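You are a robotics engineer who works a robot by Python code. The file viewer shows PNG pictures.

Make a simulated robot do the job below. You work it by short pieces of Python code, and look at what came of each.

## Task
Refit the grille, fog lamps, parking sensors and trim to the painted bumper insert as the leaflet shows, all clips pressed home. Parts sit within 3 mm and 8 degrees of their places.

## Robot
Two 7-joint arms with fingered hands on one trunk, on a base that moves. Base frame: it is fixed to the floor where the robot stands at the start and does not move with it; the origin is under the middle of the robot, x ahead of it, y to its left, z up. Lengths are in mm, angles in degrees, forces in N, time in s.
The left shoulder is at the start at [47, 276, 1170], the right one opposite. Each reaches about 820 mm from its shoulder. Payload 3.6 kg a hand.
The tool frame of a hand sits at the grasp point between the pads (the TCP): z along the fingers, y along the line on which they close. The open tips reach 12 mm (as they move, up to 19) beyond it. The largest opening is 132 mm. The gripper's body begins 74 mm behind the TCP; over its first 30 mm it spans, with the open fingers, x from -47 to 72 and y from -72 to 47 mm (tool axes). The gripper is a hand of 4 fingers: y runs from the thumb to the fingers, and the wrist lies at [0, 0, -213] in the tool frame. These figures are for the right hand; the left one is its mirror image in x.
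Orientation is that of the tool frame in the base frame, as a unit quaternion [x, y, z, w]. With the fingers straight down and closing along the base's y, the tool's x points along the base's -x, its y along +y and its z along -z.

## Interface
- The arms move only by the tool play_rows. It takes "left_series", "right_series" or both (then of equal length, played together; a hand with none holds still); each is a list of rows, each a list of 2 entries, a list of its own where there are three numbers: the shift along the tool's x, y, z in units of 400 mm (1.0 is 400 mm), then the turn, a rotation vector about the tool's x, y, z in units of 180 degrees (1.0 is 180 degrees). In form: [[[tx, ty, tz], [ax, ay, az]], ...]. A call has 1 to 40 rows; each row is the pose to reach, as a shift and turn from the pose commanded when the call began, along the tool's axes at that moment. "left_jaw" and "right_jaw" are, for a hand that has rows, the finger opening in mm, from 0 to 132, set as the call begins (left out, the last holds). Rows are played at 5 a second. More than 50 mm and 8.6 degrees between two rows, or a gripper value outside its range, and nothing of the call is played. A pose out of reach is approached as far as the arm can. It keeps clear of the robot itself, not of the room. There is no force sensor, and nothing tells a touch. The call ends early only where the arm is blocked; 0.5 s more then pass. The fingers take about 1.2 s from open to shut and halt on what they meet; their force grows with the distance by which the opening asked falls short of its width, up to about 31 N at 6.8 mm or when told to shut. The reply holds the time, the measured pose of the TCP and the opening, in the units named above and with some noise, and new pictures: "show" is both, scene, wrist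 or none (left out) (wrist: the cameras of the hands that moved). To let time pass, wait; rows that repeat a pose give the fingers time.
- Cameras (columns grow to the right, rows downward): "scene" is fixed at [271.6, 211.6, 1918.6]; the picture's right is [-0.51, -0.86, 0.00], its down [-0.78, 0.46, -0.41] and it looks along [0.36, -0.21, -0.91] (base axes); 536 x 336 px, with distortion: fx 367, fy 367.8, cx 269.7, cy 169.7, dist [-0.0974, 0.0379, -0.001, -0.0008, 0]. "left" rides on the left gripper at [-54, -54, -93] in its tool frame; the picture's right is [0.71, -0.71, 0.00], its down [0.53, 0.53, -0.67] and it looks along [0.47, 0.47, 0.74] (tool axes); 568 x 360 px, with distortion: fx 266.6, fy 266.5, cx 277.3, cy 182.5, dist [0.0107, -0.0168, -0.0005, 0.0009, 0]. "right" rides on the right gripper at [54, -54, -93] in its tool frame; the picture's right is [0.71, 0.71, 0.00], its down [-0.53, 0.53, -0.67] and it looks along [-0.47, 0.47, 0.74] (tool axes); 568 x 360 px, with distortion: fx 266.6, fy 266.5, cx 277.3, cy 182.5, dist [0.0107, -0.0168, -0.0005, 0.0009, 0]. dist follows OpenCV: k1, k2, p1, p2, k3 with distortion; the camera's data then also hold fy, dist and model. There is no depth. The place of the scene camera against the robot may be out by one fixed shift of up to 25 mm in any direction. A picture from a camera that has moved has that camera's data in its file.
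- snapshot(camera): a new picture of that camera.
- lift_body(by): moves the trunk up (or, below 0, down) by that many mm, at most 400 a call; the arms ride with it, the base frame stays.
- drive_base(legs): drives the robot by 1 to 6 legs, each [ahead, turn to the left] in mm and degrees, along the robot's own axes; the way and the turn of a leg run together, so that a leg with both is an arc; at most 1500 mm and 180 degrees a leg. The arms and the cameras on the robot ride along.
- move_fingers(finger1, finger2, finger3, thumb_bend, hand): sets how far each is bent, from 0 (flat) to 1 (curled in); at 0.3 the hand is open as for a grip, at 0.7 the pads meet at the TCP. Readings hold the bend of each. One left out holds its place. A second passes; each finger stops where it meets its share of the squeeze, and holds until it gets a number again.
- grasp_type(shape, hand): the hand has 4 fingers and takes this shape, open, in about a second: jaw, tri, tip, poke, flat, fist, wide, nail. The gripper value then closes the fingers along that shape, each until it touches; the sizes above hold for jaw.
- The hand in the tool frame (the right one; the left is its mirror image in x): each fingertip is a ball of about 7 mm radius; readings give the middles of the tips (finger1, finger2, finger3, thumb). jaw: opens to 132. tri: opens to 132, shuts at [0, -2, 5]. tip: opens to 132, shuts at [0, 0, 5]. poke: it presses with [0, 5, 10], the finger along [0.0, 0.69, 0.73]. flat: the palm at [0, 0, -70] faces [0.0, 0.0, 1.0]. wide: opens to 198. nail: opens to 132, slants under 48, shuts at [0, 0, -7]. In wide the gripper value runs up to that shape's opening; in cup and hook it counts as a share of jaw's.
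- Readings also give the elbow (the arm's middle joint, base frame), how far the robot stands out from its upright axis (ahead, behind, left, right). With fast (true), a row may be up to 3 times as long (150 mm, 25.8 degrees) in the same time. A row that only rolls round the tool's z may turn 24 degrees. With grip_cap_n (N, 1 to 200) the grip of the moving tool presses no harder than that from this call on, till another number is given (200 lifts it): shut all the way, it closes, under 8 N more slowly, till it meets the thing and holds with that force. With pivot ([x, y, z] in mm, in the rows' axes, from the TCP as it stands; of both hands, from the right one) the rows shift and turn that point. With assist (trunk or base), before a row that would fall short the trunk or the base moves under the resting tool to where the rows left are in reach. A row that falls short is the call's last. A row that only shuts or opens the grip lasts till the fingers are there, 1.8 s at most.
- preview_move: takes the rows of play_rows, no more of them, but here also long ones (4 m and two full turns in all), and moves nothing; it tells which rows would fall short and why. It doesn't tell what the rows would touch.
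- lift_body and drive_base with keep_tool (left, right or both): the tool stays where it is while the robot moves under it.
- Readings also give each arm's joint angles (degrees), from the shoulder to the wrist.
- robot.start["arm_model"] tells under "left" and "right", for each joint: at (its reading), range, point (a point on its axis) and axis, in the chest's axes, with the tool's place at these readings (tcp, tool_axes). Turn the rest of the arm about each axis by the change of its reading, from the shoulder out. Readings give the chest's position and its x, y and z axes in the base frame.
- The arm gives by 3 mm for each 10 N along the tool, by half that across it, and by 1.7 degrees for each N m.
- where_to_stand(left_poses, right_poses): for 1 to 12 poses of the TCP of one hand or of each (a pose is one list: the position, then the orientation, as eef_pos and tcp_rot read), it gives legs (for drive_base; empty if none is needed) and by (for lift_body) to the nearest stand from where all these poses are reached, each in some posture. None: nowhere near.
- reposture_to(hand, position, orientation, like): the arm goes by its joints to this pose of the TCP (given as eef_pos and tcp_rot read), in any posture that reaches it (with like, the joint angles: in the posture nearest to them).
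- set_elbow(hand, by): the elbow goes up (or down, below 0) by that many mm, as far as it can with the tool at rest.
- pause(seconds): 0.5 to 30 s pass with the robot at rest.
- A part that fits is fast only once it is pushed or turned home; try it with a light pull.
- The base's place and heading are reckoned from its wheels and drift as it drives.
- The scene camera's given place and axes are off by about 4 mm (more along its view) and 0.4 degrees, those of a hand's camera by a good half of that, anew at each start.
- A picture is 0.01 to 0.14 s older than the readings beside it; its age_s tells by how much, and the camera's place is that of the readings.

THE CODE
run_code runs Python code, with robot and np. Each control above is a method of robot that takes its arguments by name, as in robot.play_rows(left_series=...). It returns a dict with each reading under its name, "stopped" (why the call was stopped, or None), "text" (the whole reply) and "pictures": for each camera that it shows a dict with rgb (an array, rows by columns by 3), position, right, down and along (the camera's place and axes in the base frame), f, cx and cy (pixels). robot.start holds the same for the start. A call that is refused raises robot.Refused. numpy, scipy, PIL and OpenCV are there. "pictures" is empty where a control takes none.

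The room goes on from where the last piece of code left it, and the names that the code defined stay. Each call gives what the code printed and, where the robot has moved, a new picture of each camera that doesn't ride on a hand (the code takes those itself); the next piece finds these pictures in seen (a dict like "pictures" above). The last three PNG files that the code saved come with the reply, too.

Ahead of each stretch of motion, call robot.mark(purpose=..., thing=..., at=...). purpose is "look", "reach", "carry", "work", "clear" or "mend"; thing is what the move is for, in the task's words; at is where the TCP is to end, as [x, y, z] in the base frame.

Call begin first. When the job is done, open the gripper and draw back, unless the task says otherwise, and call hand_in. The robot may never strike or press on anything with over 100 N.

Request:
begin()

```text
The code runs in /workdir/runs/start0.
t: 0.0
left_eef_pos: [454.7, 159.0, 1157.2]
left_tcp_rot: [0.0, 1.0, 0.0, -0.001]
left_width: 132.1
left_shape: jaw
left_bend: [0.3, 0.3, 0.3, 0.3]
left_fingertips: [[-72.8, 0.0, 4.6], [0.1, 72.6, 5.7], [72.6, 0.1, 4.8], [-0.7, -72.8, 4.5]]
left_joint angles: [97.2, 47.6, -54.2, 89.3, -75.9, 113.0, -22.7]
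left_elbow: [327.5, 392.2, 1254.0]
right_eef_pos: [350.3, -230.5, 1123.0]
right_tcp_rot: [0.0, 1.0, 0.0, -0.001]
right_width: 131.8
right_shape: jaw
right_bend: [0.3, 0.3, 0.3, 0.3]
right_fingertips: [[72.0, -0.7, 4.9], [-0.2, 71.9, 4.9], [-72.5, 0.7, 4.9], [0.1, -73.0, 5.7]]
right_joint angles: [86.7, 66.7, -46.1, 120.1, 114.2, -109.1, -11.7]
right_elbow: [267.3, -488.2, 1232.7]
trunk travel left (down, up): [-425.0, 251.0]
robot x, y, heading: [0.8, -2.0, 0.0]
stands out: [535.0, 254.0, 464.0, 558.0]
chest position: [7.2, 0.4, 1148.3]
chest axes: [[0.9996, 0.0, -0.0295], [0.0, 1.0, 0.0], [0.0295, 0.0, 0.9996]]
at 0 s; pictures: scene
```

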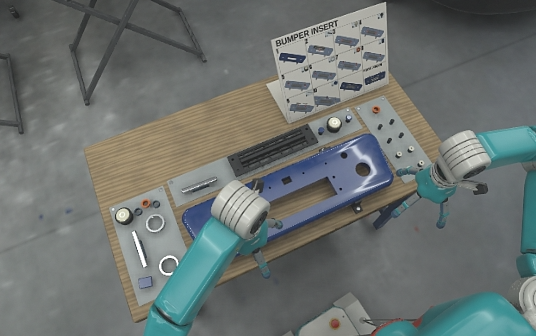

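```python
import cv2, os
from PIL import Image
print(robot.start.keys())
print({k:(v if k!='pictures' else None) for k,v in robot.start.items()})
def save(img,name,s=1):
    if s!=1: img=cv2.resize(img,None,fx=s,fy=s,interpolation=cv2.INTER_CUBIC)
    Image.fromarray(img).save(name)
P={}
for c in ['scene','left','right']:
    r=robot.snapshot(camera=c)
    P[c]=r['pictures'][c]
    print({k:v for k,v in P[c].items() if k!='rgb'})
save(P['scene']['rgb'],'s.png',3)
save(P['left']['rgb'],'l.png',2)
save(P['right']['rgb'],'r.png',2)
print(os.listdir('.'))
```

```text
dict_keys(['stopped', 'text', 't', 'left_eef_pos', 'left_tcp_rot', 'left_width', 'left_shape', 'left_bend', 'left_fingertips', 'left_joint angles', 'left_elbow', 'right_eef_pos', 'right_tcp_rot', 'right_width', 'right_shape', 'right_bend', 'right_fingertips', 'right_joint angles', 'right_elbow', 'trunk travel left (down, up)', 'robot x, y, heading', 'stands out', 'chest position', 'chest axes', 'pictures', 'arm_model'])
{'stopped': None, 'text': 't: 0.0\nleft_eef_pos: [454.7, 159.0, 1157.2]\nleft_tcp_rot: [0.0, 1.0, 0.0, -0.001]\nleft_width: 132.1\nleft_shape: jaw\nleft_bend: [0.3, 0.3, 0.3, 0.3]\nleft_fingertips: [[-72.8, 0.0, 4.6], [0.1, 72.6, 5.7], [72.6, 0.1, 4.8], [-0.7, -72.8, 4.5]]\nleft_joint angles: [97.2, 47.6, -54.2, 89.3, -75.9, 113.0, -22.7]\nleft_elbow: [327.5, 392.2, 1254.0]\nright_eef_pos: [350.3, -230.5, 1123.0]\nright_tcp_rot: [0.0, 1.0, 0.0, -0.001]\nright_width: 131.8\nright_shape: jaw\nright_bend: [0.3, 0.3, 0.3, 0.3]\nright_fingertips: [[72.0, -0.7, 4.9], [-0.2, 71.9, 4.9], [-72.5, 0.7, 4.9], [0.1, -73.0, 5.7]]\nright_joint angles: [86.7, 66.7, -46.1, 120.1, 114.2, -109.1, -11.7]\nright_elbow: [267.3, -488.2, 1232.7]\ntrunk travel left (down, up): [-425.0, 251.0]\nrobot x, y, heading: [0.8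, -2.0, 0.0]\nstands out: [535.0, 254.0, 464.0, 558.0]\nchest position: [7.2, 0.4, 1148.3]\nchest axes: [[0.9996, 0.0, -0.0295], [0.0, 1.0, 0.0], [0.0295, 0.0, 0.9996]]', 't': 0.0, 'left_eef_pos': [454.7, 159.0, 1157.2], 'left_tcp_rot': [0.0, 1.0, 0.0, -0.001], 'left_width': 132.1, 'left_shape': 'jaw', 'left_bend': [0.3, 0.3, 0.3, 0.3], 'left_fingertips': [[-72.8, 0.0, 4.6], [0.1, 72.6, 5.7], [72.6, 0.1, 4.8], [-0.7, -72.8, 4.5]], 'left_joint angles': [97.2, 47.6, -54.2, 89.3, -75.9, 113.0, -22.7], 'left_elbow': [327.5, 392.2, 1254.0], 'right_eef_pos': [350.3, -230.5, 1123.0], 'right_tcp_rot': [0.0, 1.0, 0.0, -0.001], 'right_width': 131.8, 'right_shape': 'jaw', 'right_bend': [0.3, 0.3, 0.3, 0.3], 'right_fingertips': [[72.0, -0.7, 4.9], [-0.2, 71.9, 4.9], [-72.5, 0.7, 4.9], [0.1, -73.0, 5.7]], 'right_joint angles': [86.7, 66.7, -46.1, 120.1, 114.2, -109.1, -11.7], 'right_elbow': [267.3, -488.2, 1232.7], 'trunk travel left (down, up)': [-425.0, 251.0], 'robot x, y, heading': [0.8, -2.0, 0.0], 'stands out': [535.0, 254.0, 464.0, 558.0], 'chest position': [7.2, 0.4, 1148.3], 'chest axes': [[0.9996, 0.0, -0.0295], [0.0, 1.0, 0.0], [0.0295, 0.0, 0.9996]], 'pictures': None, 'arm_model': {'left': {'at': [97.22, 47.59, -54.15, 89.26, -75.95, 113.01, -22.73], 'range': [[-66.0, 170.0], [-23.0, 147.0], [-147.0, 147.0], [2.0, 144.0], [-164.0, 164.0], [-115.0, 115.0], [-172.0, 172.0]], 'point': [[18.9, 214.6, 1.5], [38.8, 275.9, 23.1], [118.9, 318.2, 46.9], [315.4, 391.8, 113.9], [371.9, 327.1, 158.2], [439.3, 160.8, 236.7], [440.9, 160.8, 181.8]], 'axis': [[0.0003, -0.9553, -0.2955], [-0.1265, -0.2932, 0.9477], [-0.8555, -0.4514, -0.2539], [0.3967, -0.2559, -0.8816], [-0.344, 0.8489, -0.4012], [0.9219, 0.3864, 0.0272], [-0.0295, 0.0001, 0.9996]], 'slides': [False, False, False, False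, False, False, False], 'tcp': [445.6, 160.8, 23.9], 'tool_axes': [[-0.9996, 0.0, -0.0295], [0.0, 1.0, -0.0001], [0.0295, -0.0001, -0.9996]]}, 'right': {'at': [86.72, 66.7, -46.08, 120.11, 114.15, -109.06, -11.7], 'range': [[-66.0, 170.0], [-23.0, 147.0], [-147.0, 147.0], [2.0, 144.0], [-164.0, 164.0], [-115.0, 115.0], [-172.0, 172.0]], 'point': [[18.9, -214.6, 1.5], [38.9, -277.0, 19.6], [99.6, -346.0, 37.4], [258.2, -488.4, 93.3], [299.9, -412.3, 135.9], [335.6, -231.1, 200.9], [337.2, -231.1, 146.0]], 'axis': [[-0.0003, -0.9553, 0.2955], [-0.0563, -0.295, -0.9538], [0.648, -0.7376, 0.1899], [-0.4863, -0.2088, 0.8485], [0.182, 0.9255, 0.3321], [0.9788, -0.2029, 0.0289], [0.0295, 0.0001, -0.9996]], 'slides': [False, False, False, False, False, False, False], 'tcp': [341.8, -231.0, -11.9], 'tool_axes': [[-0.9996, 0.0001, -0.0295], [0.0001, 1.0, 0.0001], [0.0295, 0.0001, -0.9996]]}}}
{'position': array([ 271.6,  211.6, 1918.6]), 'right': array([-0.5062, -0.8624,  0.    ]), 'down': array([-0.7847,  0.4606, -0.4149]), 'along': array([ 0.3578, -0.21  , -0.9099]), 'f': 367.0, 'cx': 269.7, 'cy': 169.7, 'fy': 367.8, 'dist': array([-0.0974,  0.0379, -0.001 , -0.0008,  0.    ]), 'model': 'radial', 'age_s': 0.095}
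{'position': array([ 508.6,  106.2, 1251.4]), 'right': array([-0.7067, -0.7075,  0.0014]), 'down': array([-0.5252,  0.526 ,  0.669 ]), 'along': array([-0.474 ,  0.4721, -0.7432]), 'f': 266.6, 'cx': 277.3, 'cy': 182.5, 'fy': 266.5, 'dist': array([ 0.0107, -0.0168, -0.0005,  0.0009,  0.    ]), 'model': 'radial', 'age_s': 0.097}
{'position': array([ 296.2, -284.6, 1216.4]), 'right': array([-7.070e-01,  7.072e-01, -2.000e-04]), 'down': array([0.5266, 0.5266, 0.6673]), 'along': array([ 0.472 ,  0.4717, -0.7447]), 'f': 266.6, 'cx': 277.3, 'cy': 182.5, 'fy': 266.5, 'dist': array([ 0.0107, -0.0168, -0.0005,  0.0009,  0.    ]), 'model': 'radial', 'age_s': 0.097}
['now.json', '.link', 'r.png', '.new', '.mark', 's.png', '.shown', 'l.png', 'printed.txt', 'pics']
at 0 s; pictures: s.png, l.png, r.png
```

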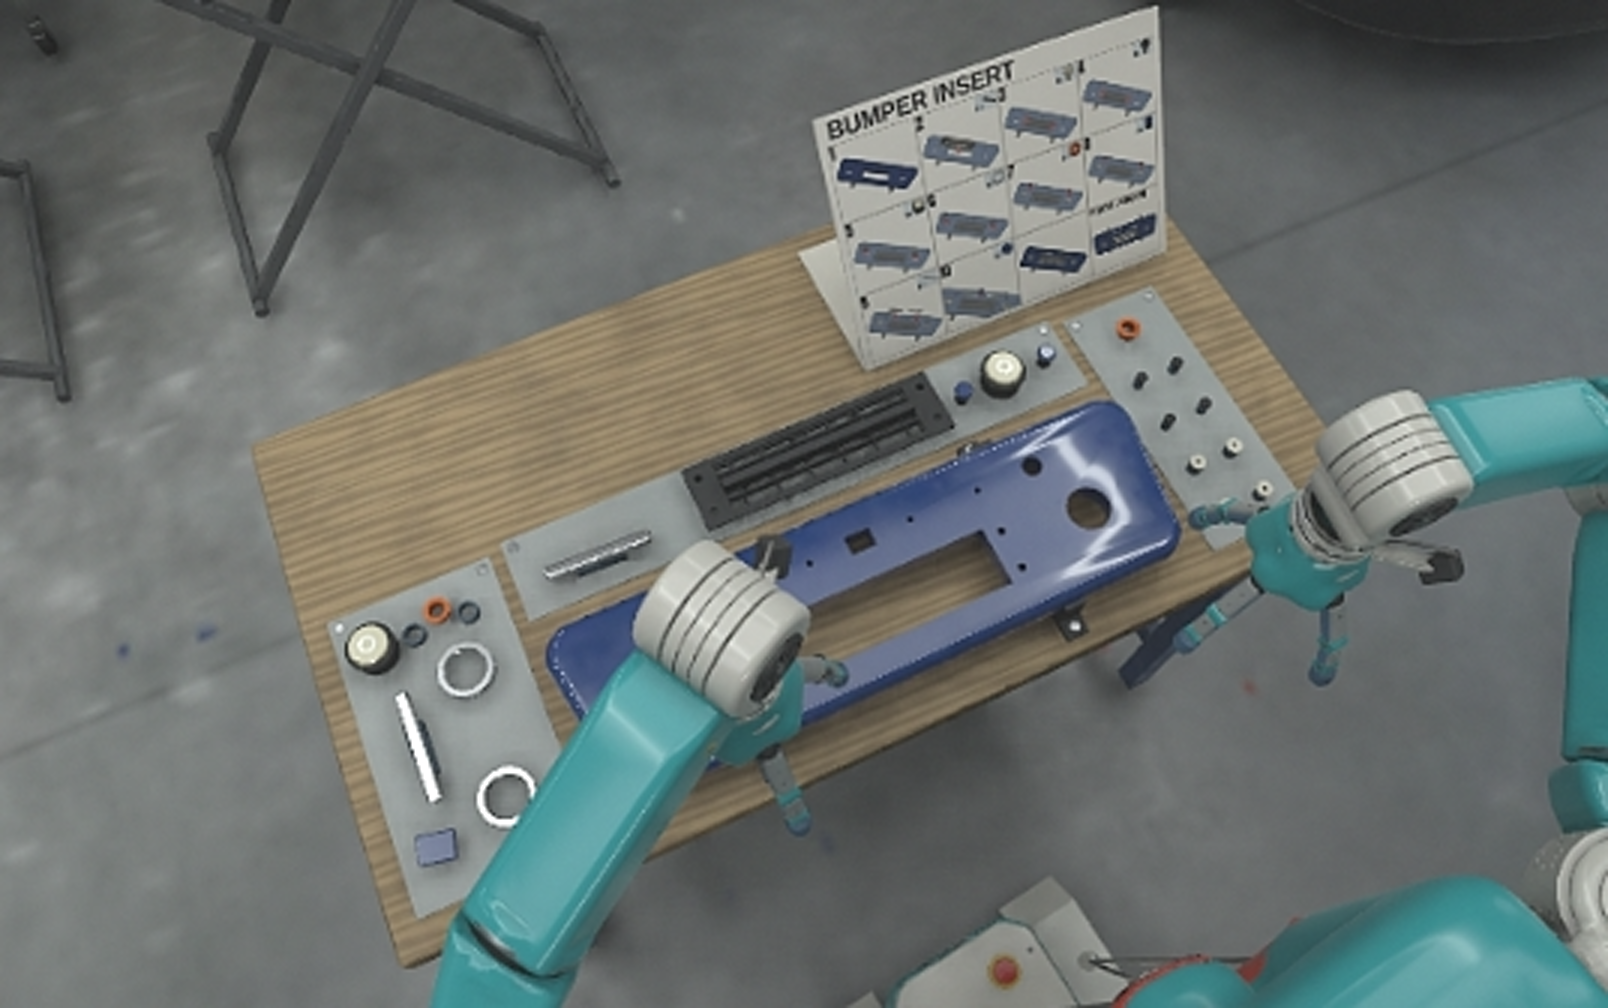

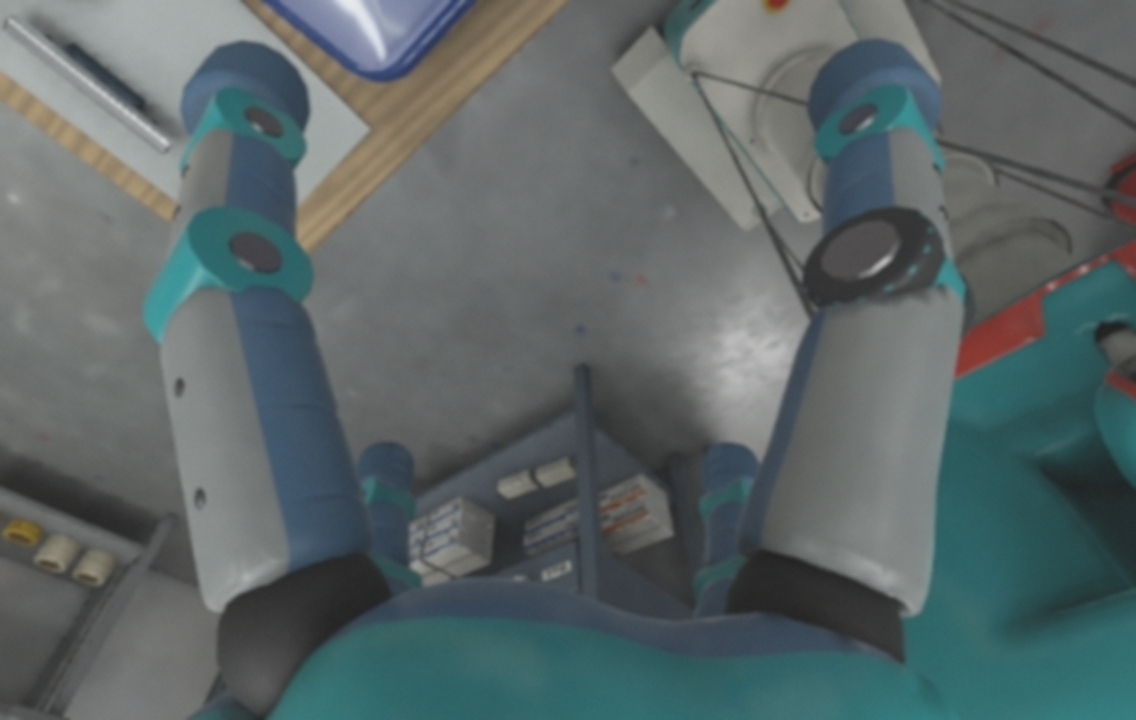

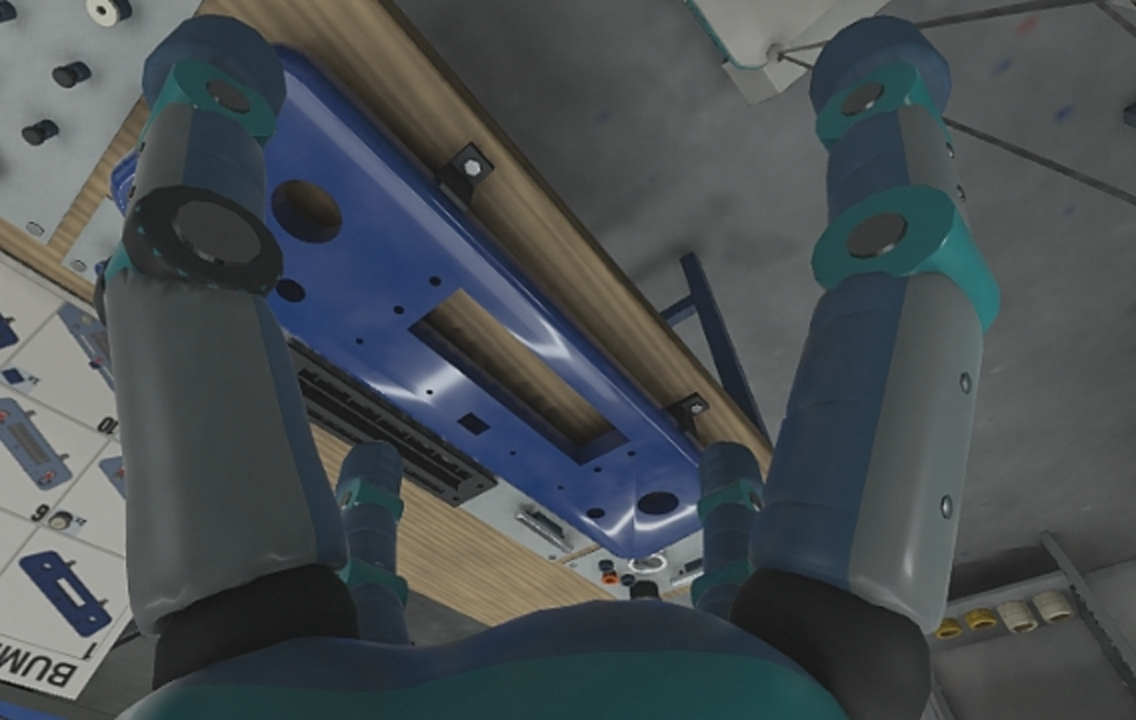

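```python
def snap(c,n=4):
    acc=None
    for i in range(n):
        p=robot.snapshot(camera=c)['pictures'][c]
        acc=p['rgb'].astype(float) if acc is None else acc+p['rgb']
    p=dict(p); p['rgb']=np.clip(acc/n+.5,0,255).astype(np.uint8); return p
S0=snap('scene',10)
L0=snap('left',4); R0=snap('right',4)
def crop(p,box,s,name):
    x0,y0,x1,y1=box
    im=p['rgb'][y0:y1,x0:x1]
    im=cv2.resize(im,None,fx=s,fy=s,interpolation=cv2.INTER_LANCZOS4)
    Image.fromarray(im).save(name)
crop(S0,(260,0,400,130),9,'a.png')
crop(S0,(280,85,440,215),8,'b.png')
crop(S0,(100,150,260,315),7,'c.png')
print(robot.snapshot(camera='scene')['t'])
```

```text
Traceback (most recent call last):
  File "code2", line 17, in <module>
    print(robot.snapshot(camera='scene')['t'])
          ~~~~~~~~~~~~~~~~~~~~~~~~~~~~~~^^^^^
KeyError: 't'
at 0 s; pictures: a.png, b.png, c.png
```

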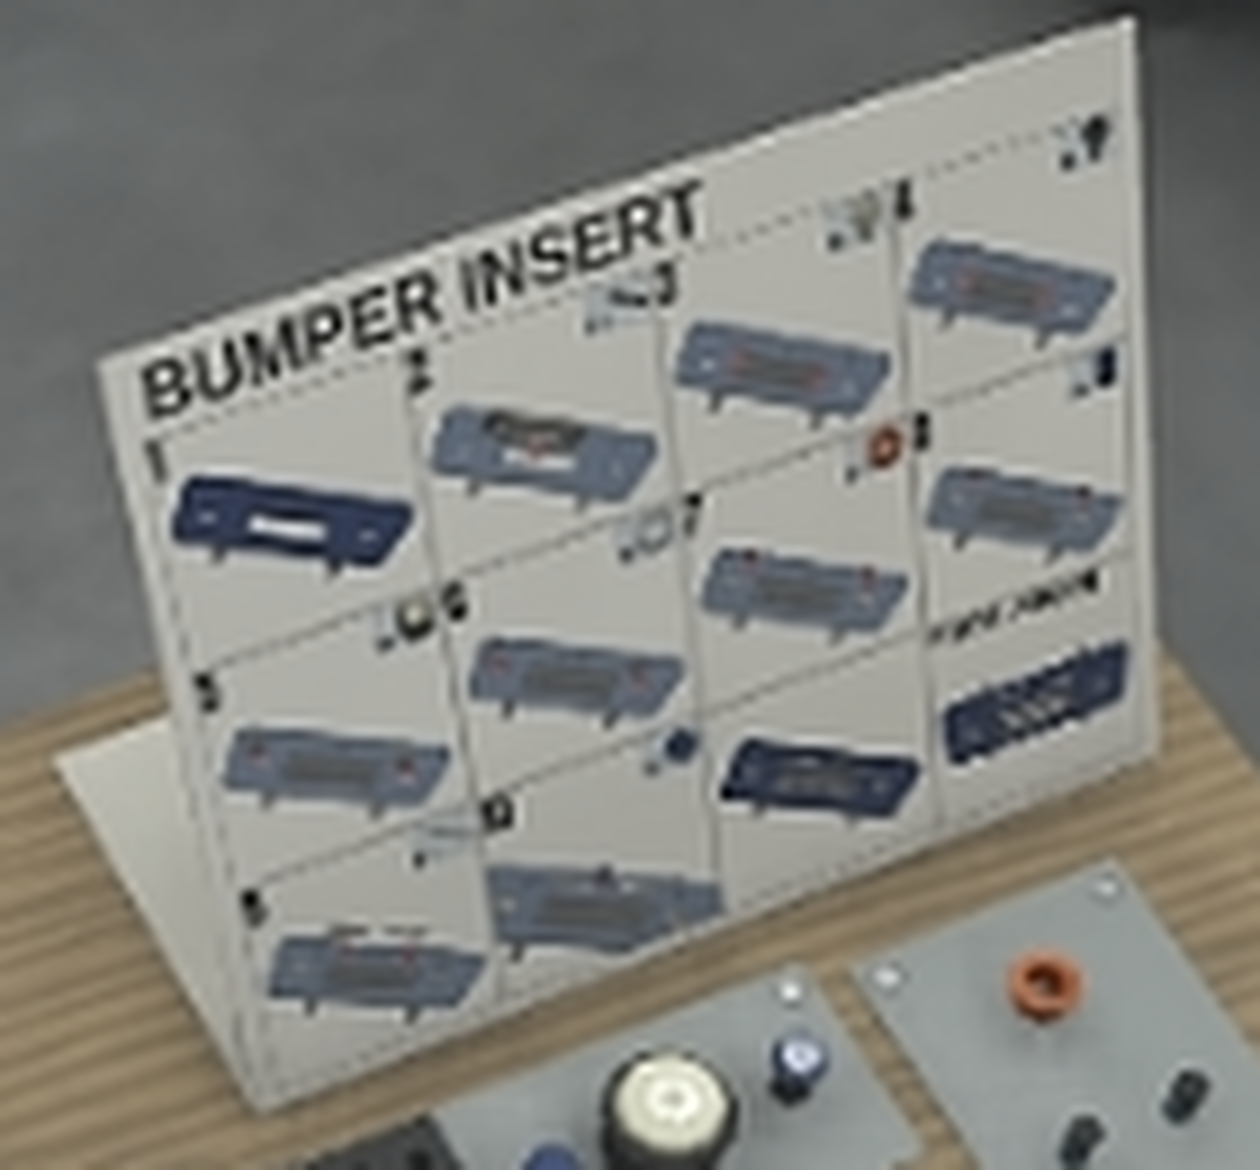

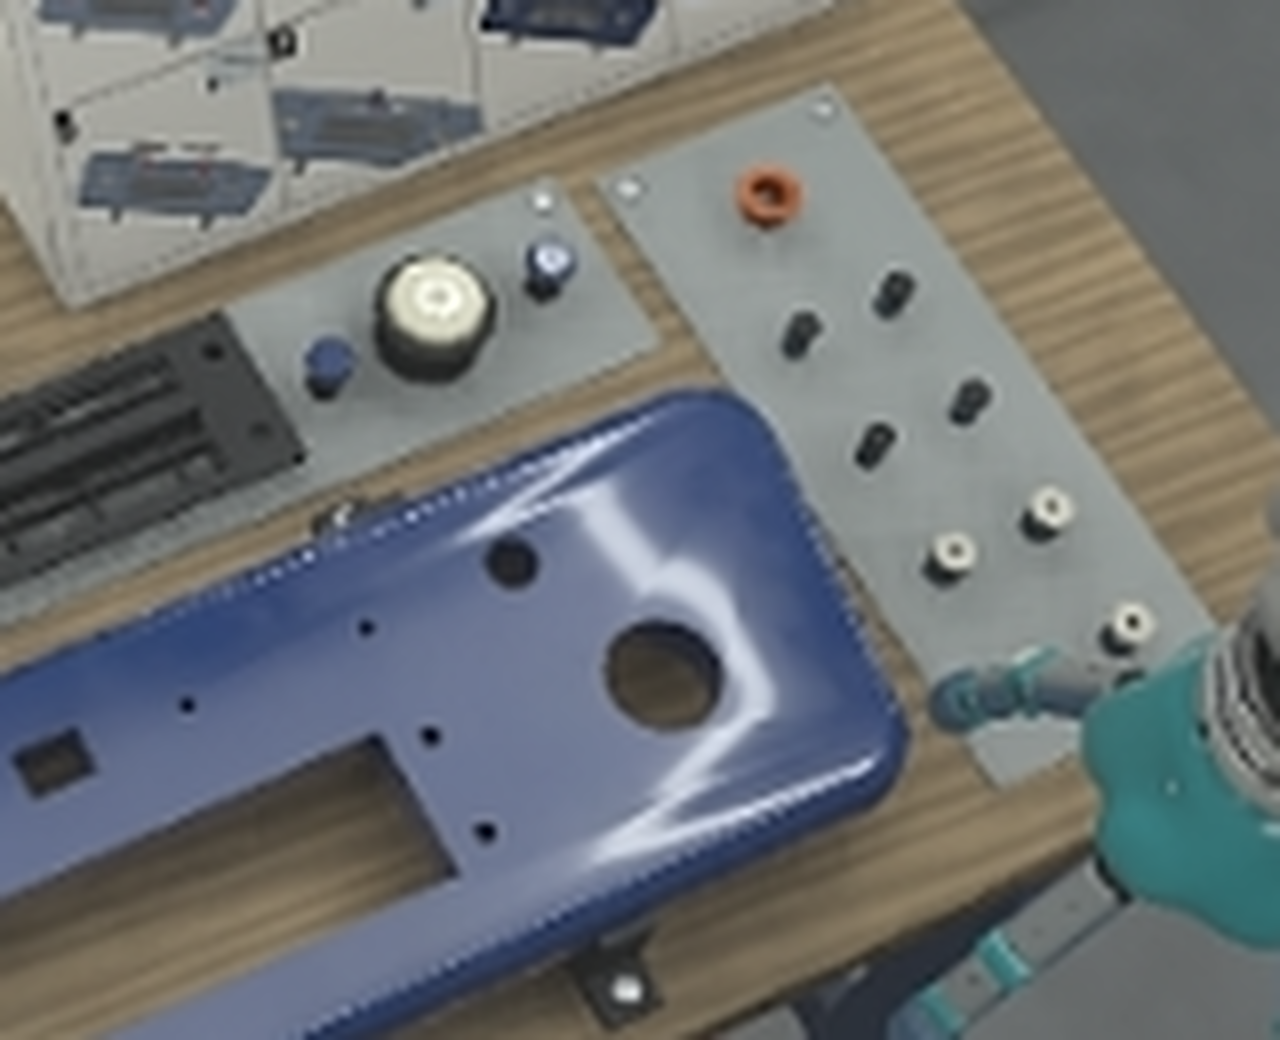

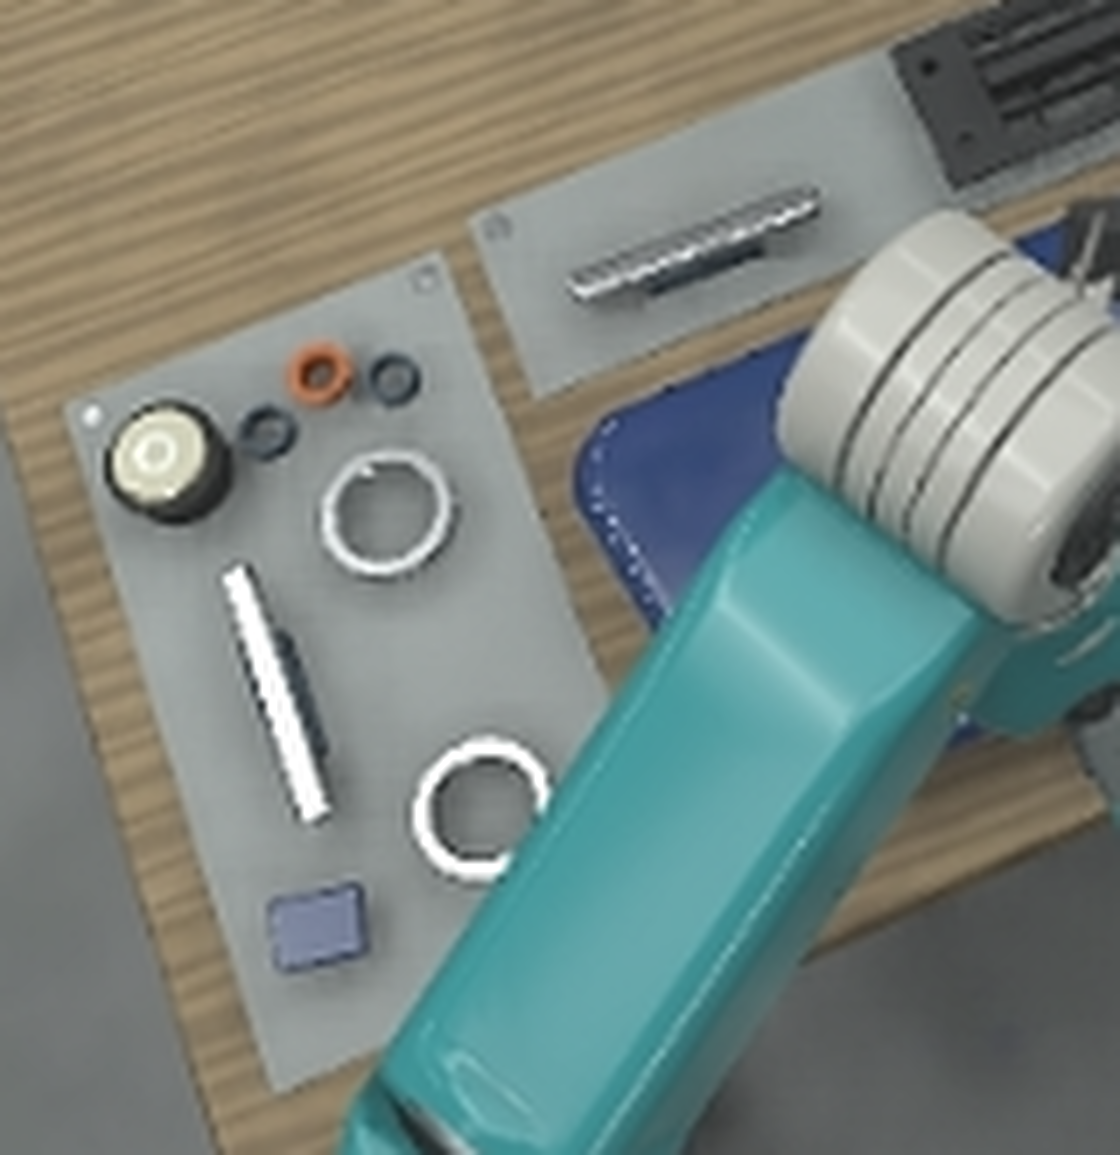

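```python
from scipy.spatial.transform import Rotation as Rot
from scipy.optimize import least_squares
np.set_printoptions(precision=1,suppress=True,linewidth=160)
def Kd(p): return np.array([[p['f'],0,p['cx']],[0,p['fy'],p['cy']],[0,0,1.]]),np.array(p['dist'],float)
def Rc(p):
    M=np.array([p['right'],p['down'],p['along']],float)
    u,s,vt=np.linalg.svd(M); return u@vt
def ray(p,uv):
    K,d=Kd(p)
    n=cv2.undistortPoints(np.array(uv,float).reshape(-1,1,2),K,d).reshape(-1,2)
    v=np.c_[n,np.ones(len(n))]@Rc(p)
    v/=np.linalg.norm(v,axis=1)[:,None]
    return v if np.ndim(uv)>1 else v[0]
def proj(p,X):
    X=np.array(X,float); one=X.ndim==1
    c=(X.reshape(-1,3)-p['position'])@Rc(p).T
    K,d=Kd(p)
    x=c[:,0]/c[:,2]; y=c[:,1]/c[:,2]; r2=x*x+y*y
    k=1+d[0]*r2+d[1]*r2*r2
    xd=x*k+2*d[2]*x*y+d[3]*(r2+2*x*x); yd=y*k+d[2]*(r2+2*y*y)+2*d[3]*x*y
    uv=np.c_[K[0,0]*xd+K[0,2],K[1,1]*yd+K[1,2]]
    uv[(c[:,2]<1)|(r2>3.5)]=-1000
    return uv[0] if one else uv
def onz(p,uv,z):
    v=ray(p,uv); o=np.array(p['position'])
    if v.ndim==1: return o+v*(z-o[2])/v[2]
    return o+v*((z-o[2])/v[:,2])[:,None]
def tri(obs):
    A=np.zeros((3,3));b=np.zeros(3)
    for p,uv in obs:
        v=ray(p,uv);M=np.eye(3)-np.outer(v,v);A+=M;b+=M@p['position']
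    X=np.linalg.solve(A,b)
    return X,[np.round(proj(p,X)-uv,1) for p,uv in obs]
def c2(u,v,box,s): return ((u+.5)/s-.5+box[0],(v+.5)/s-.5+box[1])
bb=(280,85)
for nm,a,b in [('lamp',(665,675),(307,210)),('sens',(512,563),(290,290)),('r1',(431,736),(399,310)),('r2',(485,832),(435,281)),('t1',(366,627),(359,341)),('t2',(187,705),(429,392)),('tow',(54,764),(474,423)),('bolt',(627,990),(472,167)),('screw',(627,188),(35,228)),('white',(953,553),(103,10))]:
    print(nm,tri([(S0,c2(*a,bb,8)),(R0,c2(*b,(0,0),2))]))
def ortho(p,z,x0,x1,y0,y1,s,grid=None):
    # picture up = +x, picture left = +y
    xs=np.arange(x1,x0,-1/s); ys=np.arange(y1,y0,-1/s)
    Y,X=np.meshgrid(ys,xs)
    uv=proj(p,np.c_[X.ravel(),Y.ravel(),np.full(X.size,z)]).astype(np.float32)
    im=cv2.remap(p['rgb'],uv[:,0].reshape(X.shape),uv[:,1].reshape(X.shape),cv2.INTER_CUBIC)
    if grid:
        for x in np.arange(np.ceil(x0/grid)*grid,x1,grid):
            r=int(round((x1-x)*s)); cv2.line(im,(0,r),(12,r),(255,255,0),1); cv2.putText(im,'%d'%x,(14,r+4),0,.4,(255,255,0),1)
        for y in np.arange(np.ceil(y0/grid)*grid,y1,grid):
            c=int(round((y1-y)*s)); cv2.line(im,(c,0),(c,12),(255,255,0),1); cv2.putText(im,'%d'%y,(c-12,24),0,.4,(255,255,0),1)
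            for x in np.arange(np.ceil(x0/grid)*grid,x1,grid):
                cv2.circle(im,(c,int(round((x1-x)*s))),1,(255,255,0),-1)
    return im
```

```text
lamp (array([ 538.8, -288.4,  864.2]), [array([ 0. , -0.1]), array([ 0.2, -0. ])])
sens (array([ 611.2, -265. ,  863. ]), [array([ 0. , -0.1]), array([ 0.3, -0.1])])
r1 (array([ 565.4, -193.3,  864. ]), [array([ 0. , -0.3]), array([ 0.6, -0.2])])
r2 (array([ 521.9, -188.9,  863.5]), [array([ 0. , -0.5]), array([ 1. , -0.4])])
t1 (array([ 618.2, -198.4,  862.4]), [array([ 0.1, -0.3]), array([ 0.7, -0.2])])
t2 (array([ 626.8, -118.9,  861.1]), [array([ 0.1, -0.5]), array([ 0.8, -0.3])])
tow (array([632.4, -60.7, 859.2]), [array([ 0. , -0.5]), array([ 0.7, -0.3])])
bolt (array([ 449.5, -217.2,  816.7]), [array([-0.1, -0.7]), array([ 1.3, -0.7])])
screw (array([ 758.8, -447. ,  805. ]), [array([-0.1,  0.1]), array([-0.3, -0. ])])
white (array([ 530.1, -443.4,  830.9]), [array([-0. ,  0.1]), array([-0.3, -0. ])])
at 0 s; pictures: none, as the robot has not moved
```

```python
save(ortho(S0,862,350,950,-620,560,1.3,50),'a.png')
save(ortho(S0,815,350,1050,-620,620,1.25,50),'b.png')
for uv in [(100,358),(1133,18),(1160,752),(262,1112),(55,762)]:
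    print(onz(S0,c2(*uv,(260,0),9),800))
```

```text
[1208.5 -343.   800. ]
[1150.9 -893.2  800. ]
[ 794.3 -621.   800. ]
[ 834.2 -196.9  800. ]
[1023.6 -212.2  800. ]
at 0 s; pictures: a.png, b.png
```

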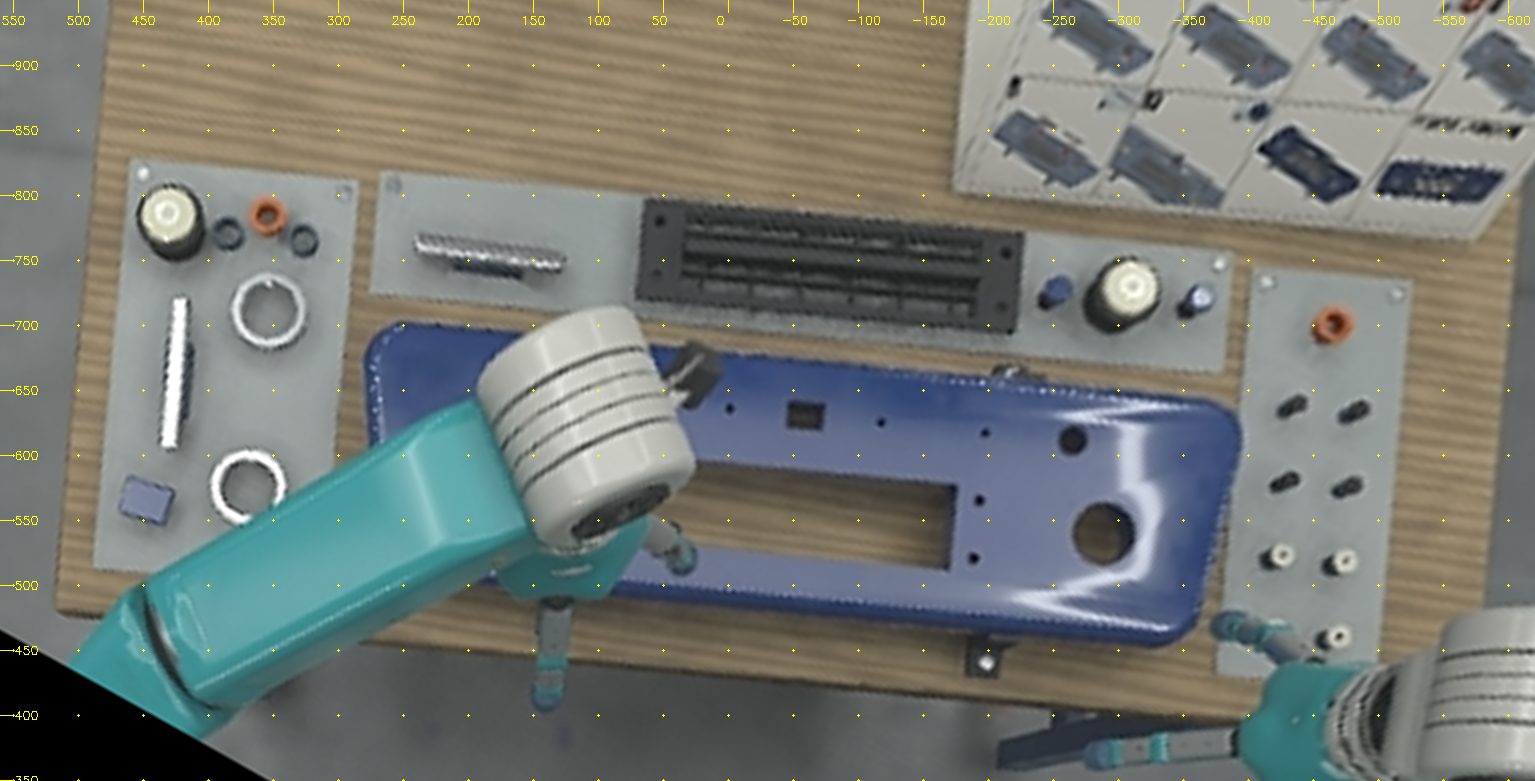

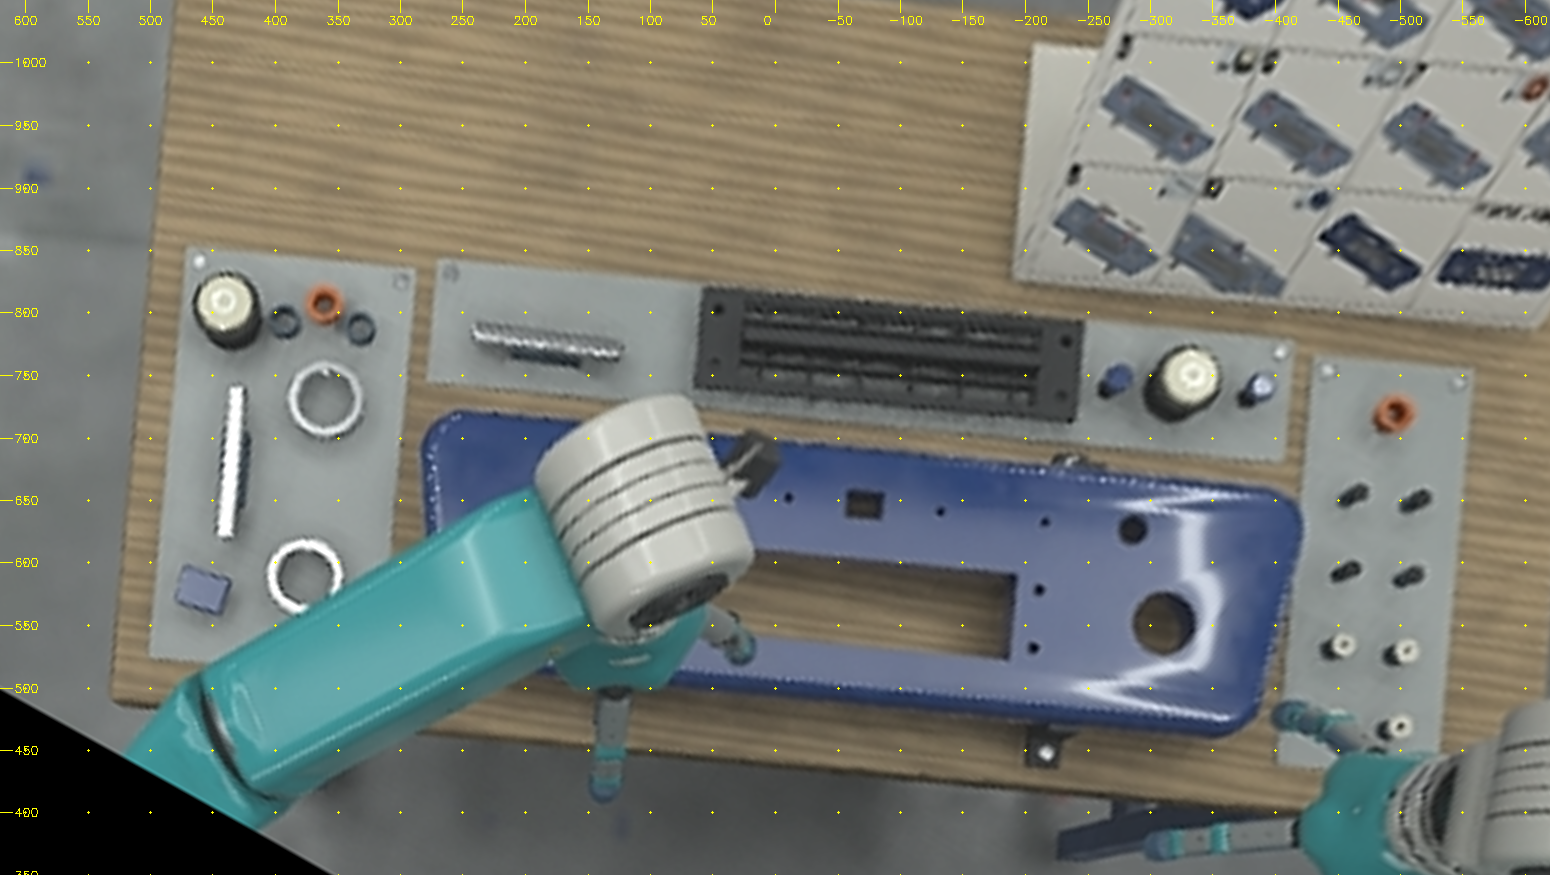

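```python
def Rz(a): return Rot.from_euler('z',a,degrees=True)
DOWN=Rot.from_quat([0,1,0,0])
def ori(yaw): return Rz(yaw)*DOWN
def pose7(p,R): return [float(x) for x in p]+[float(x) for x in R.as_quat()]
Rp=[(765,-90,830),(735,-325,840),(715,-495,820),(465,-500,820),(565,-193,875),(595,85,875),(550,90,875),(540,-288,880),(730,-385,830),(595,85,950)]
Lp=[(800,440,840),(805,360,820),(575,460,820),(775,180,825),(590,180,870),(540,-288,870),(611,-265,870),(632,-60,870),(622,-160,870),(540,-288,950)]
r=robot.where_to_stand(left_poses=[pose7(p,ori(-5)) for p in Lp],right_poses=[pose7(p,ori(-5)) for p in Rp]); print(r)
r=robot.where_to_stand(left_poses=[pose7(p,ori(-5)) for p in Lp[:5]],right_poses=[pose7(p,ori(-5)) for p in Rp]); print(r)
for uv in [(1050,880),(1003,972),(1000,915),(890,985)]:
    print([onz(S0,np.array(uv)/3,z) for z in (100,200,300)])
print(tri([(S0,np.array((1003,972))/3),(L0,np.array((775,0))/2)]))
print(tri([(S0,np.array((1087,962))/3),(L0,np.array((695,73))/2),(R0,np.array((778,54))/2)]))
```

```text
{'stopped': None, 'text': 'legs: None\nby: None', 'legs': None, 'by': None, 'pictures': {}}
{'stopped': None, 'text': 'legs: [[300.0, 0.0]]\nby: 0.0', 'legs': [[300.0, 0.0]], 'by': 0.0, 'pictures': {}}
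[array([ 231.7, -211.1,  100. ]), array([ 233.9, -187.9,  200. ]), array([ 236.1, -164.7,  300. ])]
[array([155.4, -69.1, 100. ]), array([161.7, -53.6, 200. ]), array([168.1, -38.2, 300. ])]
[array([ 228.6, -112.5,  100. ]), array([231. , -94.7, 200. ]), array([233.3, -76.8, 300. ])]
[array([229.5,  91.5, 100. ]), array([231.8,  98.1, 200. ]), array([234.1, 104.7, 300. ])]
(array([164., -47., 234.]), [array([-0.3,  0.2]), array([ 0.4, -0.3])])
(array([209.8,   3.3, 549.1]), [array([-32.8,  -2.8]), array([ 52.8, -13.4]), array([8. , 2.4])])
at 0 s; pictures: scene
```

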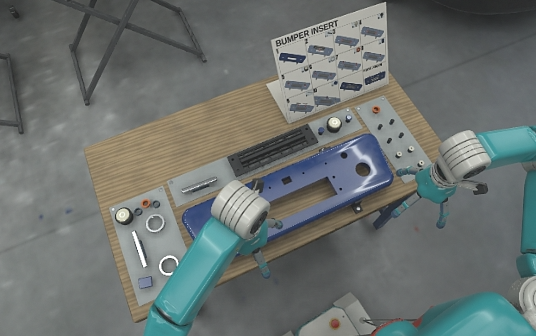

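```python
AM=robot.start['arm_model']
def fk(h,q,full=False):
    m=AM[h]; Rm=np.eye(3); t=np.zeros(3); pts=[]
    for i in range(7):
        a=np.array(m['axis'][i]);a/=np.linalg.norm(a); p=np.array(m['point'][i])
        pts.append(Rm@p+t)
        Ri=cv2.Rodrigues(a*np.radians(q[i]-m['at'][i]))[0]
        t=t+Rm@(p-Ri@p); Rm=Rm@Ri
    P_=Rm@np.array(m['tcp'])+t; Rt=Rm@np.array(m['tool_axes']).T
    return (P_,Rt,pts) if full else (P_,Rt)
CP0=np.array(robot.start['chest position']); CA0=np.array(robot.start['chest axes']).T
for h in ['left','right']:
    p,R=fk(h,AM[h]['at']); print(CP0+CA0@p, CA0@R)
def ik(h,p,R,cp,ca,q0=None):
    pl=ca.T@(np.array(p)-cp); Rl=ca.T@R.as_matrix()
    rg=np.array(AM[h]['range']); q0=np.array(AM[h]['at'] if q0 is None else q0)
    def f(q):
        a,b=fk(h,q); return np.r_[a-pl,200*cv2.Rodrigues(b@Rl.T)[0].ravel(),0.003*(q-q0)]
    s=least_squares(f,np.clip(q0,rg[:,0]+2.1,rg[:,1]-2.1),bounds=(rg[:,0]+2,rg[:,1]-2),max_nfev=60)
    return s.x,np.linalg.norm(s.fun[:6])
def stand(x,y,hd):
    Rm=Rz(hd).as_matrix(); return np.array([x,y,0])+Rm@CP0, Rm@CA0
Rp2=Rp+[(651,153,875),(651,153,920)]
for st in [(270,-35,-5.5),(295,-30,-5.5)]:
    cp,ca=stand(*st); print(st)
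    for h,L in (('right',Rp2),('left',Lp)):
        for p in L:
            q,e=ik(h,p,ori(-5),cp,ca); print(h,p,round(e,1),np.round(q))
```

```text
[ 453.3  161.2 1159. ] [[-1. -0. -0.]
 [ 0.  1. -0.]
 [-0. -0. -1.]]
[ 348.5 -230.6 1126.3] [[-1.  0. -0.]
 [ 0.  1.  0.]
 [-0.  0. -1.]]
(270, -35, -5.5)
right (765, -90, 830) 0.0 [ 83.  15. -84.  64.  87. -76. -25.]
right (735, -325, 840) 0.0 [ 63.  50. -66.  92.  77. -84. -38.]
right (715, -495, 820) 0.0 [ 49.  64. -54.  85.  78. -81. -62.]
right (465, -500, 820) 0.0 [ 33. 105. -70. 135.  72. -52. -44.]
right (565, -193, 875) 0.0 [ 68.  44. -72. 129.  75. -91.   7.]
right (595, 85, 875) 0.0 [ 98.  -4. -87.  76.  93. -75.   8.]
right (550, 90, 875) 0.0 [103.  -5. -90.  83.  96. -70.  16.]
right (540, -288, 880) 0.0 [ 57.  63. -64. 139.  75. -90.  -4.]
right (730, -385, 830) 0.0 [ 54.  54. -55.  91.  73. -87. -47.]
right (595, 85, 950) 0.0 [110.   0. -86.  79. 106. -75.   7.]
right (651, 153, 875) 6.9 [103. -21. -90.  38. 105. -75. -14.]
right (651, 153, 920) 1.0 [110. -21. -90.  35. 112. -78. -16.]
left (800, 440, 840) 0.0 [ 52.  74. -61.  75. -91.  76. -79.]
left (805, 360, 820) 0.0 [ 53.  67. -61.  80. -97.  77. -66.]
left (575, 460, 820) 0.0 [ 33. 109. -72. 121. -94.  46. -64.]
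left (775, 180, 825) 0.0 [  62.   53.  -67.   93. -103.   81.  -38.]
left (590, 180, 870) 0.0 [  62.   69.  -73.  139. -105.   82.   -6.]
left (540, -288, 870) 0.0 [105. -21. -89.  51. -77.  73.   1.]
left (611, -265, 870) 0.0 [100. -16. -89.  46. -79.  76.  -9.]
left (632, -60, 870) 0.0 [ 90.  25. -88. 102. -93.  75.   6.]
left (622, -160, 870) 0.0 [ 95.   7. -89.  82. -87.  74.   3.]
left (540, -288, 950) 0.0 [116. -16. -85.  55. -68.  77.   1.]
(295, -30, -5.5)
right (765, -90, 830) 0.0 [ 82.  19. -83.  73.  84. -77. -20.]
right (735, -325, 840) 0.0 [ 62.  54. -67.  99.  77. -83. -35.]
right (715, -495, 820) 0.0 [ 45.  68. -52.  91.  78. -81. -61.]
right (465, -500, 820) 0.0 [ 26. 109. -68. 137.  70. -47. -44.]
right (565, -193, 875) 0.0 [ 67.  45. -72. 134.  74. -92.  11.]
right (595, 85, 875) 0.0 [100.  -3. -89.  82.  95. -72.  13.]
right (550, 90, 875) 0.0 [101.  -5. -88.  89.  93. -72.  22.]
right (540, -288, 880) 5.6 [  34.   50.  -38.  142.   69. -113.  -10.]
right (730, -385, 830) 0.0 [ 51.  58. -54.  97.  73. -87. -45.]
right (595, 85, 950) 0.0 [113.   2. -87.  85. 107. -72.  11.]
right (651, 153, 875) 0.0 [102. -20. -87.  45. 101. -76.  -8.]
right (651, 153, 920) 0.0 [109. -17. -88.  48. 108. -77.  -7.]
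left (800, 440, 840) 0.0 [ 50.  78. -61.  83. -91.  74. -74.]
left (805, 360, 820) 0.0 [ 52.  71. -62.  88. -97.  75. -62.]
left (575, 460, 820) 0.0 [ 38. 112. -81. 126. -97.  43. -61.]
left (775, 180, 825) 0.0 [  61.   55.  -68.  100. -104.   81.  -33.]
left (590, 180, 870) 0.5 [  31.   50.  -37.  142. -114.  113.  -12.]
left (540, -288, 870) 4.0 [107. -21. -90.  56. -76.  71.   5.]
left (611, -265, 870) 0.0 [101. -17. -88.  50. -80.  75.  -5.]
left (632, -60, 870) 0.0 [ 92.  23. -91. 106. -93.  73.  11.]
left (622, -160, 870) 0.0 [100.   5. -93.  85. -84.  69.   8.]
left (540, -288, 950) 0.0 [118. -17. -86.  57. -66.  76.   4.]
at 0 s; pictures: none, as the robot has not moved
```

```python
def ony(p,uv,y):
    v=ray(p,uv); o=np.array(p['position']); return o+v*(y-o[1])/v[1]
for uv in [(1120,1003),(1170,970),(1250,965),(1300,930),(1400,890),(1470,880),(1530,905)]:
    print('S',uv,[onz(S0,np.array(uv)/3,z) for z in (800,1000,1200,1400)])
for uv in [(955,372),(1040,300),(1130,245),(1100,400)]:
    print('L',uv,[onz(L0,np.array(uv)/2,z) for z in (700,800,900,1000)])

CMD={h:(np.array(robot.start[h+'_eef_pos'],float),Rot.from_quat(robot.start[h+'_tcp_rot'])) for h in ('left','right')}
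LAST=robot.start
def meas(h,r=None):
    r=r or LAST; return np.array(r[h+'_eef_pos'],float),Rot.from_quat(r[h+'_tcp_rot'])
def resync(r,hs=('left','right')):
    global LAST
    LAST=r
    for h in hs: CMD[h]=meas(h,r)
def torows(h,poses):
    p0,R0_=CMD[h]
    return [[[float(x) for x in R0_.inv().apply(p-p0)/400],[float(x) for x in (R0_.inv()*R).as_rotvec()/np.pi]] for p,R in poses]
def path(h,wps,v=42.,w=7.8,blend=35.,n=None,ease=True):
    # wps: list of (pos,Rot[,speed mm/row]); rounded corners, eased start and end
    pts=[CMD[h]+(v,)]+[(np.array(x[0],float),x[1],(x[2] if len(x)>2 else v)) for x in wps]
    Ps=[];Qs=[];Vs=[]
    for (a,Ra,_),(b,Rb,vb) in zip(pts[:-1],pts[1:]):
        rv=(Ra.inv()*Rb).as_rotvec(); k=max(2,int(np.linalg.norm(b-a)+np.degrees(np.linalg.norm(rv))*3))
        s=np.arange(k)/k
        Ps.append(a+s[:,None]*(b-a)); Qs.append((Ra*Rot.from_rotvec(s[:,None]*rv)).as_quat()); Vs.append(np.full(k,vb))
    idx=np.cumsum([len(x) for x in Ps])
    Pp=np.vstack(Ps+[pts[-1][0][None]]); Q=np.vstack(Qs+[pts[-1][1].as_quat()[None]]); V=np.concatenate(Vs+[[pts[-1][2]]])
    for i in range(1,len(Q)):
        if Q[i]@Q[i-1]<0: Q[i]*=-1
    for j in range(len(idx)-1):
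        i=idx[j]; bl=blend[j] if hasattr(blend,'__len__') else blend
        m=int(min(bl,len(Ps[j])*.48,len(Ps[j+1])*.48))
        if m>1:
            s=np.linspace(0,1,2*m+1)[:,None]
            for A in (Pp,Q): A[i-m:i+m+1]=(1-s)**2*A[i-m]+2*s*(1-s)*A[i]+s**2*A[i+m]
    RR=Rot.from_quat(Q)
    dt=np.maximum(np.linalg.norm(np.diff(Pp,axis=0),axis=1)/V[1:],np.degrees((RR[:-1].inv()*RR[1:]).magnitude())/w)+1e-9
    T=np.r_[0,np.cumsum(dt)]
    N=int(np.ceil(T[-1]+(1 if ease and T[-1]>1.5 else 0)-1e-6)); N=max(N,1)
    if n: N=max(N,n)
    if ease and N>=3:
        wt=np.ones(N); wt[0]=wt[-1]=.5
    else: wt=np.ones(N)
    ts=np.cumsum(wt)/wt.sum()*T[-1]
    out=[]
    for t in ts:
        u=np.interp(t,T,np.arange(len(T))); i=min(int(u),len(T)-2); f=u-i
        out.append((Pp[i]*(1-f)+Pp[i+1]*f,Rot.from_quat(Q[i]*(1-f)+Q[i+1]*f)))
    return out
def play(L=None,R=None,lj=None,rj=None,quiet=False,**kw):
    global LAST
    S={h:list(x) for h,x in (('left',L),('right',R)) if x}
    N=max(len(x) for x in S.values())
    for h in S: S[h]+= [S[h][-1]]*(N-len(S[h]))
    for i in range(0,N,40):
        a=dict(kw)
        for h in S:
            a[h+'_series']=torows(h,S[h][i:i+40])
            j=lj if h=='left' else rj
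            if j is not None and i==0: a[h+'_jaw']=float(j)
        r=robot.play_rows(**a); LAST=r
        for h in S: CMD[h]=S[h][i:i+40][-1]
        if r['stopped']:
            print('STOPPED',r['stopped']); print(r['text']); resync(r,list(S)); return r
    for h in S:
        p,Rm=meas(h,r)
        if not quiet: print(h,'t',r['t'],'at',p,'err',p-CMD[h][0],'rot',np.degrees((Rm*CMD[h][1].inv()).as_rotvec()),'w',r[h+'_width'],'q',np.round(r[h+'_joint angles']))
    ex=[l for l in r['text'].split('\n') if l.split(':')[0] not in r]
    if ex: print(ex)
    return r
def go(h,wps,jaw=None,v=42.,blend=35.,n=None,**kw):
    ps=path(h,wps,v=v,blend=blend,n=n)
    return play(L=ps,lj=jaw,**kw) if h=='left' else play(R=ps,rj=jaw,**kw)
def prev(h,wps,**kw):
    ps=path(h,wps,**kw)
    if len(ps)>40: ps=[ps[int(i)] for i in np.linspace(0,len(ps)-1,40)]
    print(robot.preview_move(**{h+'_series':torows(h,ps)})['text'])
def mark(p,t,at): robot.mark(purpose=p,thing=t,at=[float(round(x,1)) for x in at])
```

```text
S (1120, 1003) [array([118.8, -40.9, 800. ]), array([ 146.1,    4.3, 1000. ]), array([ 173.4,   49.4, 1200. ]), array([ 200.7,   94.5, 1400. ])]
S (1170, 970) [array([117.4, -99.8, 800. ]), array([ 145. ,  -44.1, 1000. ]), array([ 172.5,   11.6, 1200. ]), array([ 200.1,   67.2, 1400. ])]
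S (1250, 965) [array([  79.6, -169.3,  800. ]), array([ 114. , -101.2, 1000. ]), array([ 148.3,  -33.1, 1200. ]), array([ 182.6,   35. , 1400. ])]
S (1300, 930) [array([  78.7, -232.1,  800. ]), array([ 113.2, -152.8, 1000. ]), array([ 147.7,  -73.5, 1200. ]), array([ 182.1,    5.9, 1400. ])]
S (1400, 890) [array([  53.7, -343.8,  800. ]), array([  92.7, -244.5, 1000. ]), array([ 131.6, -145.2, 1200. ]), array([ 170.6,  -45.9, 1400. ])]
S (1470, 880) [array([  22.3, -412.4,  800. ]), array([  66.9, -300.8, 1000. ]), array([ 111.4, -189.2, 1200. ]), array([ 156. ,  -77.7, 1400. ])]
S (1530, 905) [array([ -28.9, -448.7,  800. ]), array([  24.8, -330.6, 1000. ]), array([  78.5, -212.6, 1200. ]), array([ 132.3,  -94.5, 1400. ])]
L (955, 372) [array([-251.2,   68.1,  700. ]), array([-113.4,   75. ,  800. ]), array([ 24.4,  81.9, 900. ]), array([ 162.2,   88.8, 1000. ])]
L (1040, 300) [array([-197.,  -52.,  700.]), array([-69.1, -23.3, 800. ]), array([ 58.9,   5.4, 900. ]), array([ 186.9,   34.1, 1000. ])]
L (1130, 245) [array([-185.5, -151.7,  700. ]), array([ -59.6, -104.9,  800. ]), array([ 66.3, -58.1, 900. ]), array([ 192.2,  -11.4, 1000. ])]
L (1100, 400) [array([-468.3,  -67.8,  700. ]), array([-291.2,  -36.3,  800. ]), array([-114. ,   -4.7,  900. ]), array([  63.2,   26.8, 1000. ])]
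at 0 s; pictures: none, as the robot has not moved
```

```python
mark('reach','grille',(572,-287,1123))
r=robot.drive_base(legs=[[122,-9],[124,3.6]])
print(r['text']); resync(r)
S1=snap('scene',8); L1=snap('left',4); R1=snap('right',4)
save(S1['rgb'],'s.png',3); save(L1['rgb'],'l.png',2); save(R1['rgb'],'r.png',2)
print(S1['position'])
```

```text
t: 2.7
left_eef_pos: [711.1, 88.9, 1156.7]
left_tcp_rot: [0.048, 0.999, 0.0, -0.001]
left_width: 132.1
left_shape: jaw
left_bend: [0.3, 0.3, 0.3, 0.3]
left_fingertips: [[-72.8, 0.0, 4.6], [0.1, 72.6, 5.7], [72.6, 0.1, 4.8], [-0.7, -72.8, 4.5]]
left_joint angles: [97.1, 47.6, -54.2, 89.4, -75.9, 113.0, -22.7]
left_elbow: [604.8, 333.4, 1253.1]
right_eef_pos: [569.6, -290.9, 1124.6]
right_tcp_rot: [0.048, 0.999, 0.0, -0.001]
right_width: 131.8
right_shape: jaw
right_bend: [0.3, 0.3, 0.3, 0.3]
right_fingertips: [[72.0, -0.7, 4.9], [-0.2, 71.9, 4.9], [-72.5, 0.7, 4.9], [0.1, -73.0, 5.7]]
right_joint angles: [86.7, 66.6, -46.1, 120.0, 114.1, -109.1, -11.7]
right_elbow: [463.8, -539.7, 1234.8]
trunk travel left (down, up): [-425.0, 251.0]
robot x, y, heading: [242.2, -27.0, -5.5]
stands out: [534.0, 260.0, 464.0, 558.0]
chest position: [249.9, -29.1, 1147.4]
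chest axes: [[0.9949, -0.096, -0.0293], [0.0961, 0.9954, 0.0002], [0.0291, -0.003, 0.9996]]
[ 271.6  211.6 1918.6]
at 3 s; pictures: scene, s.png, l.png, r.png
```

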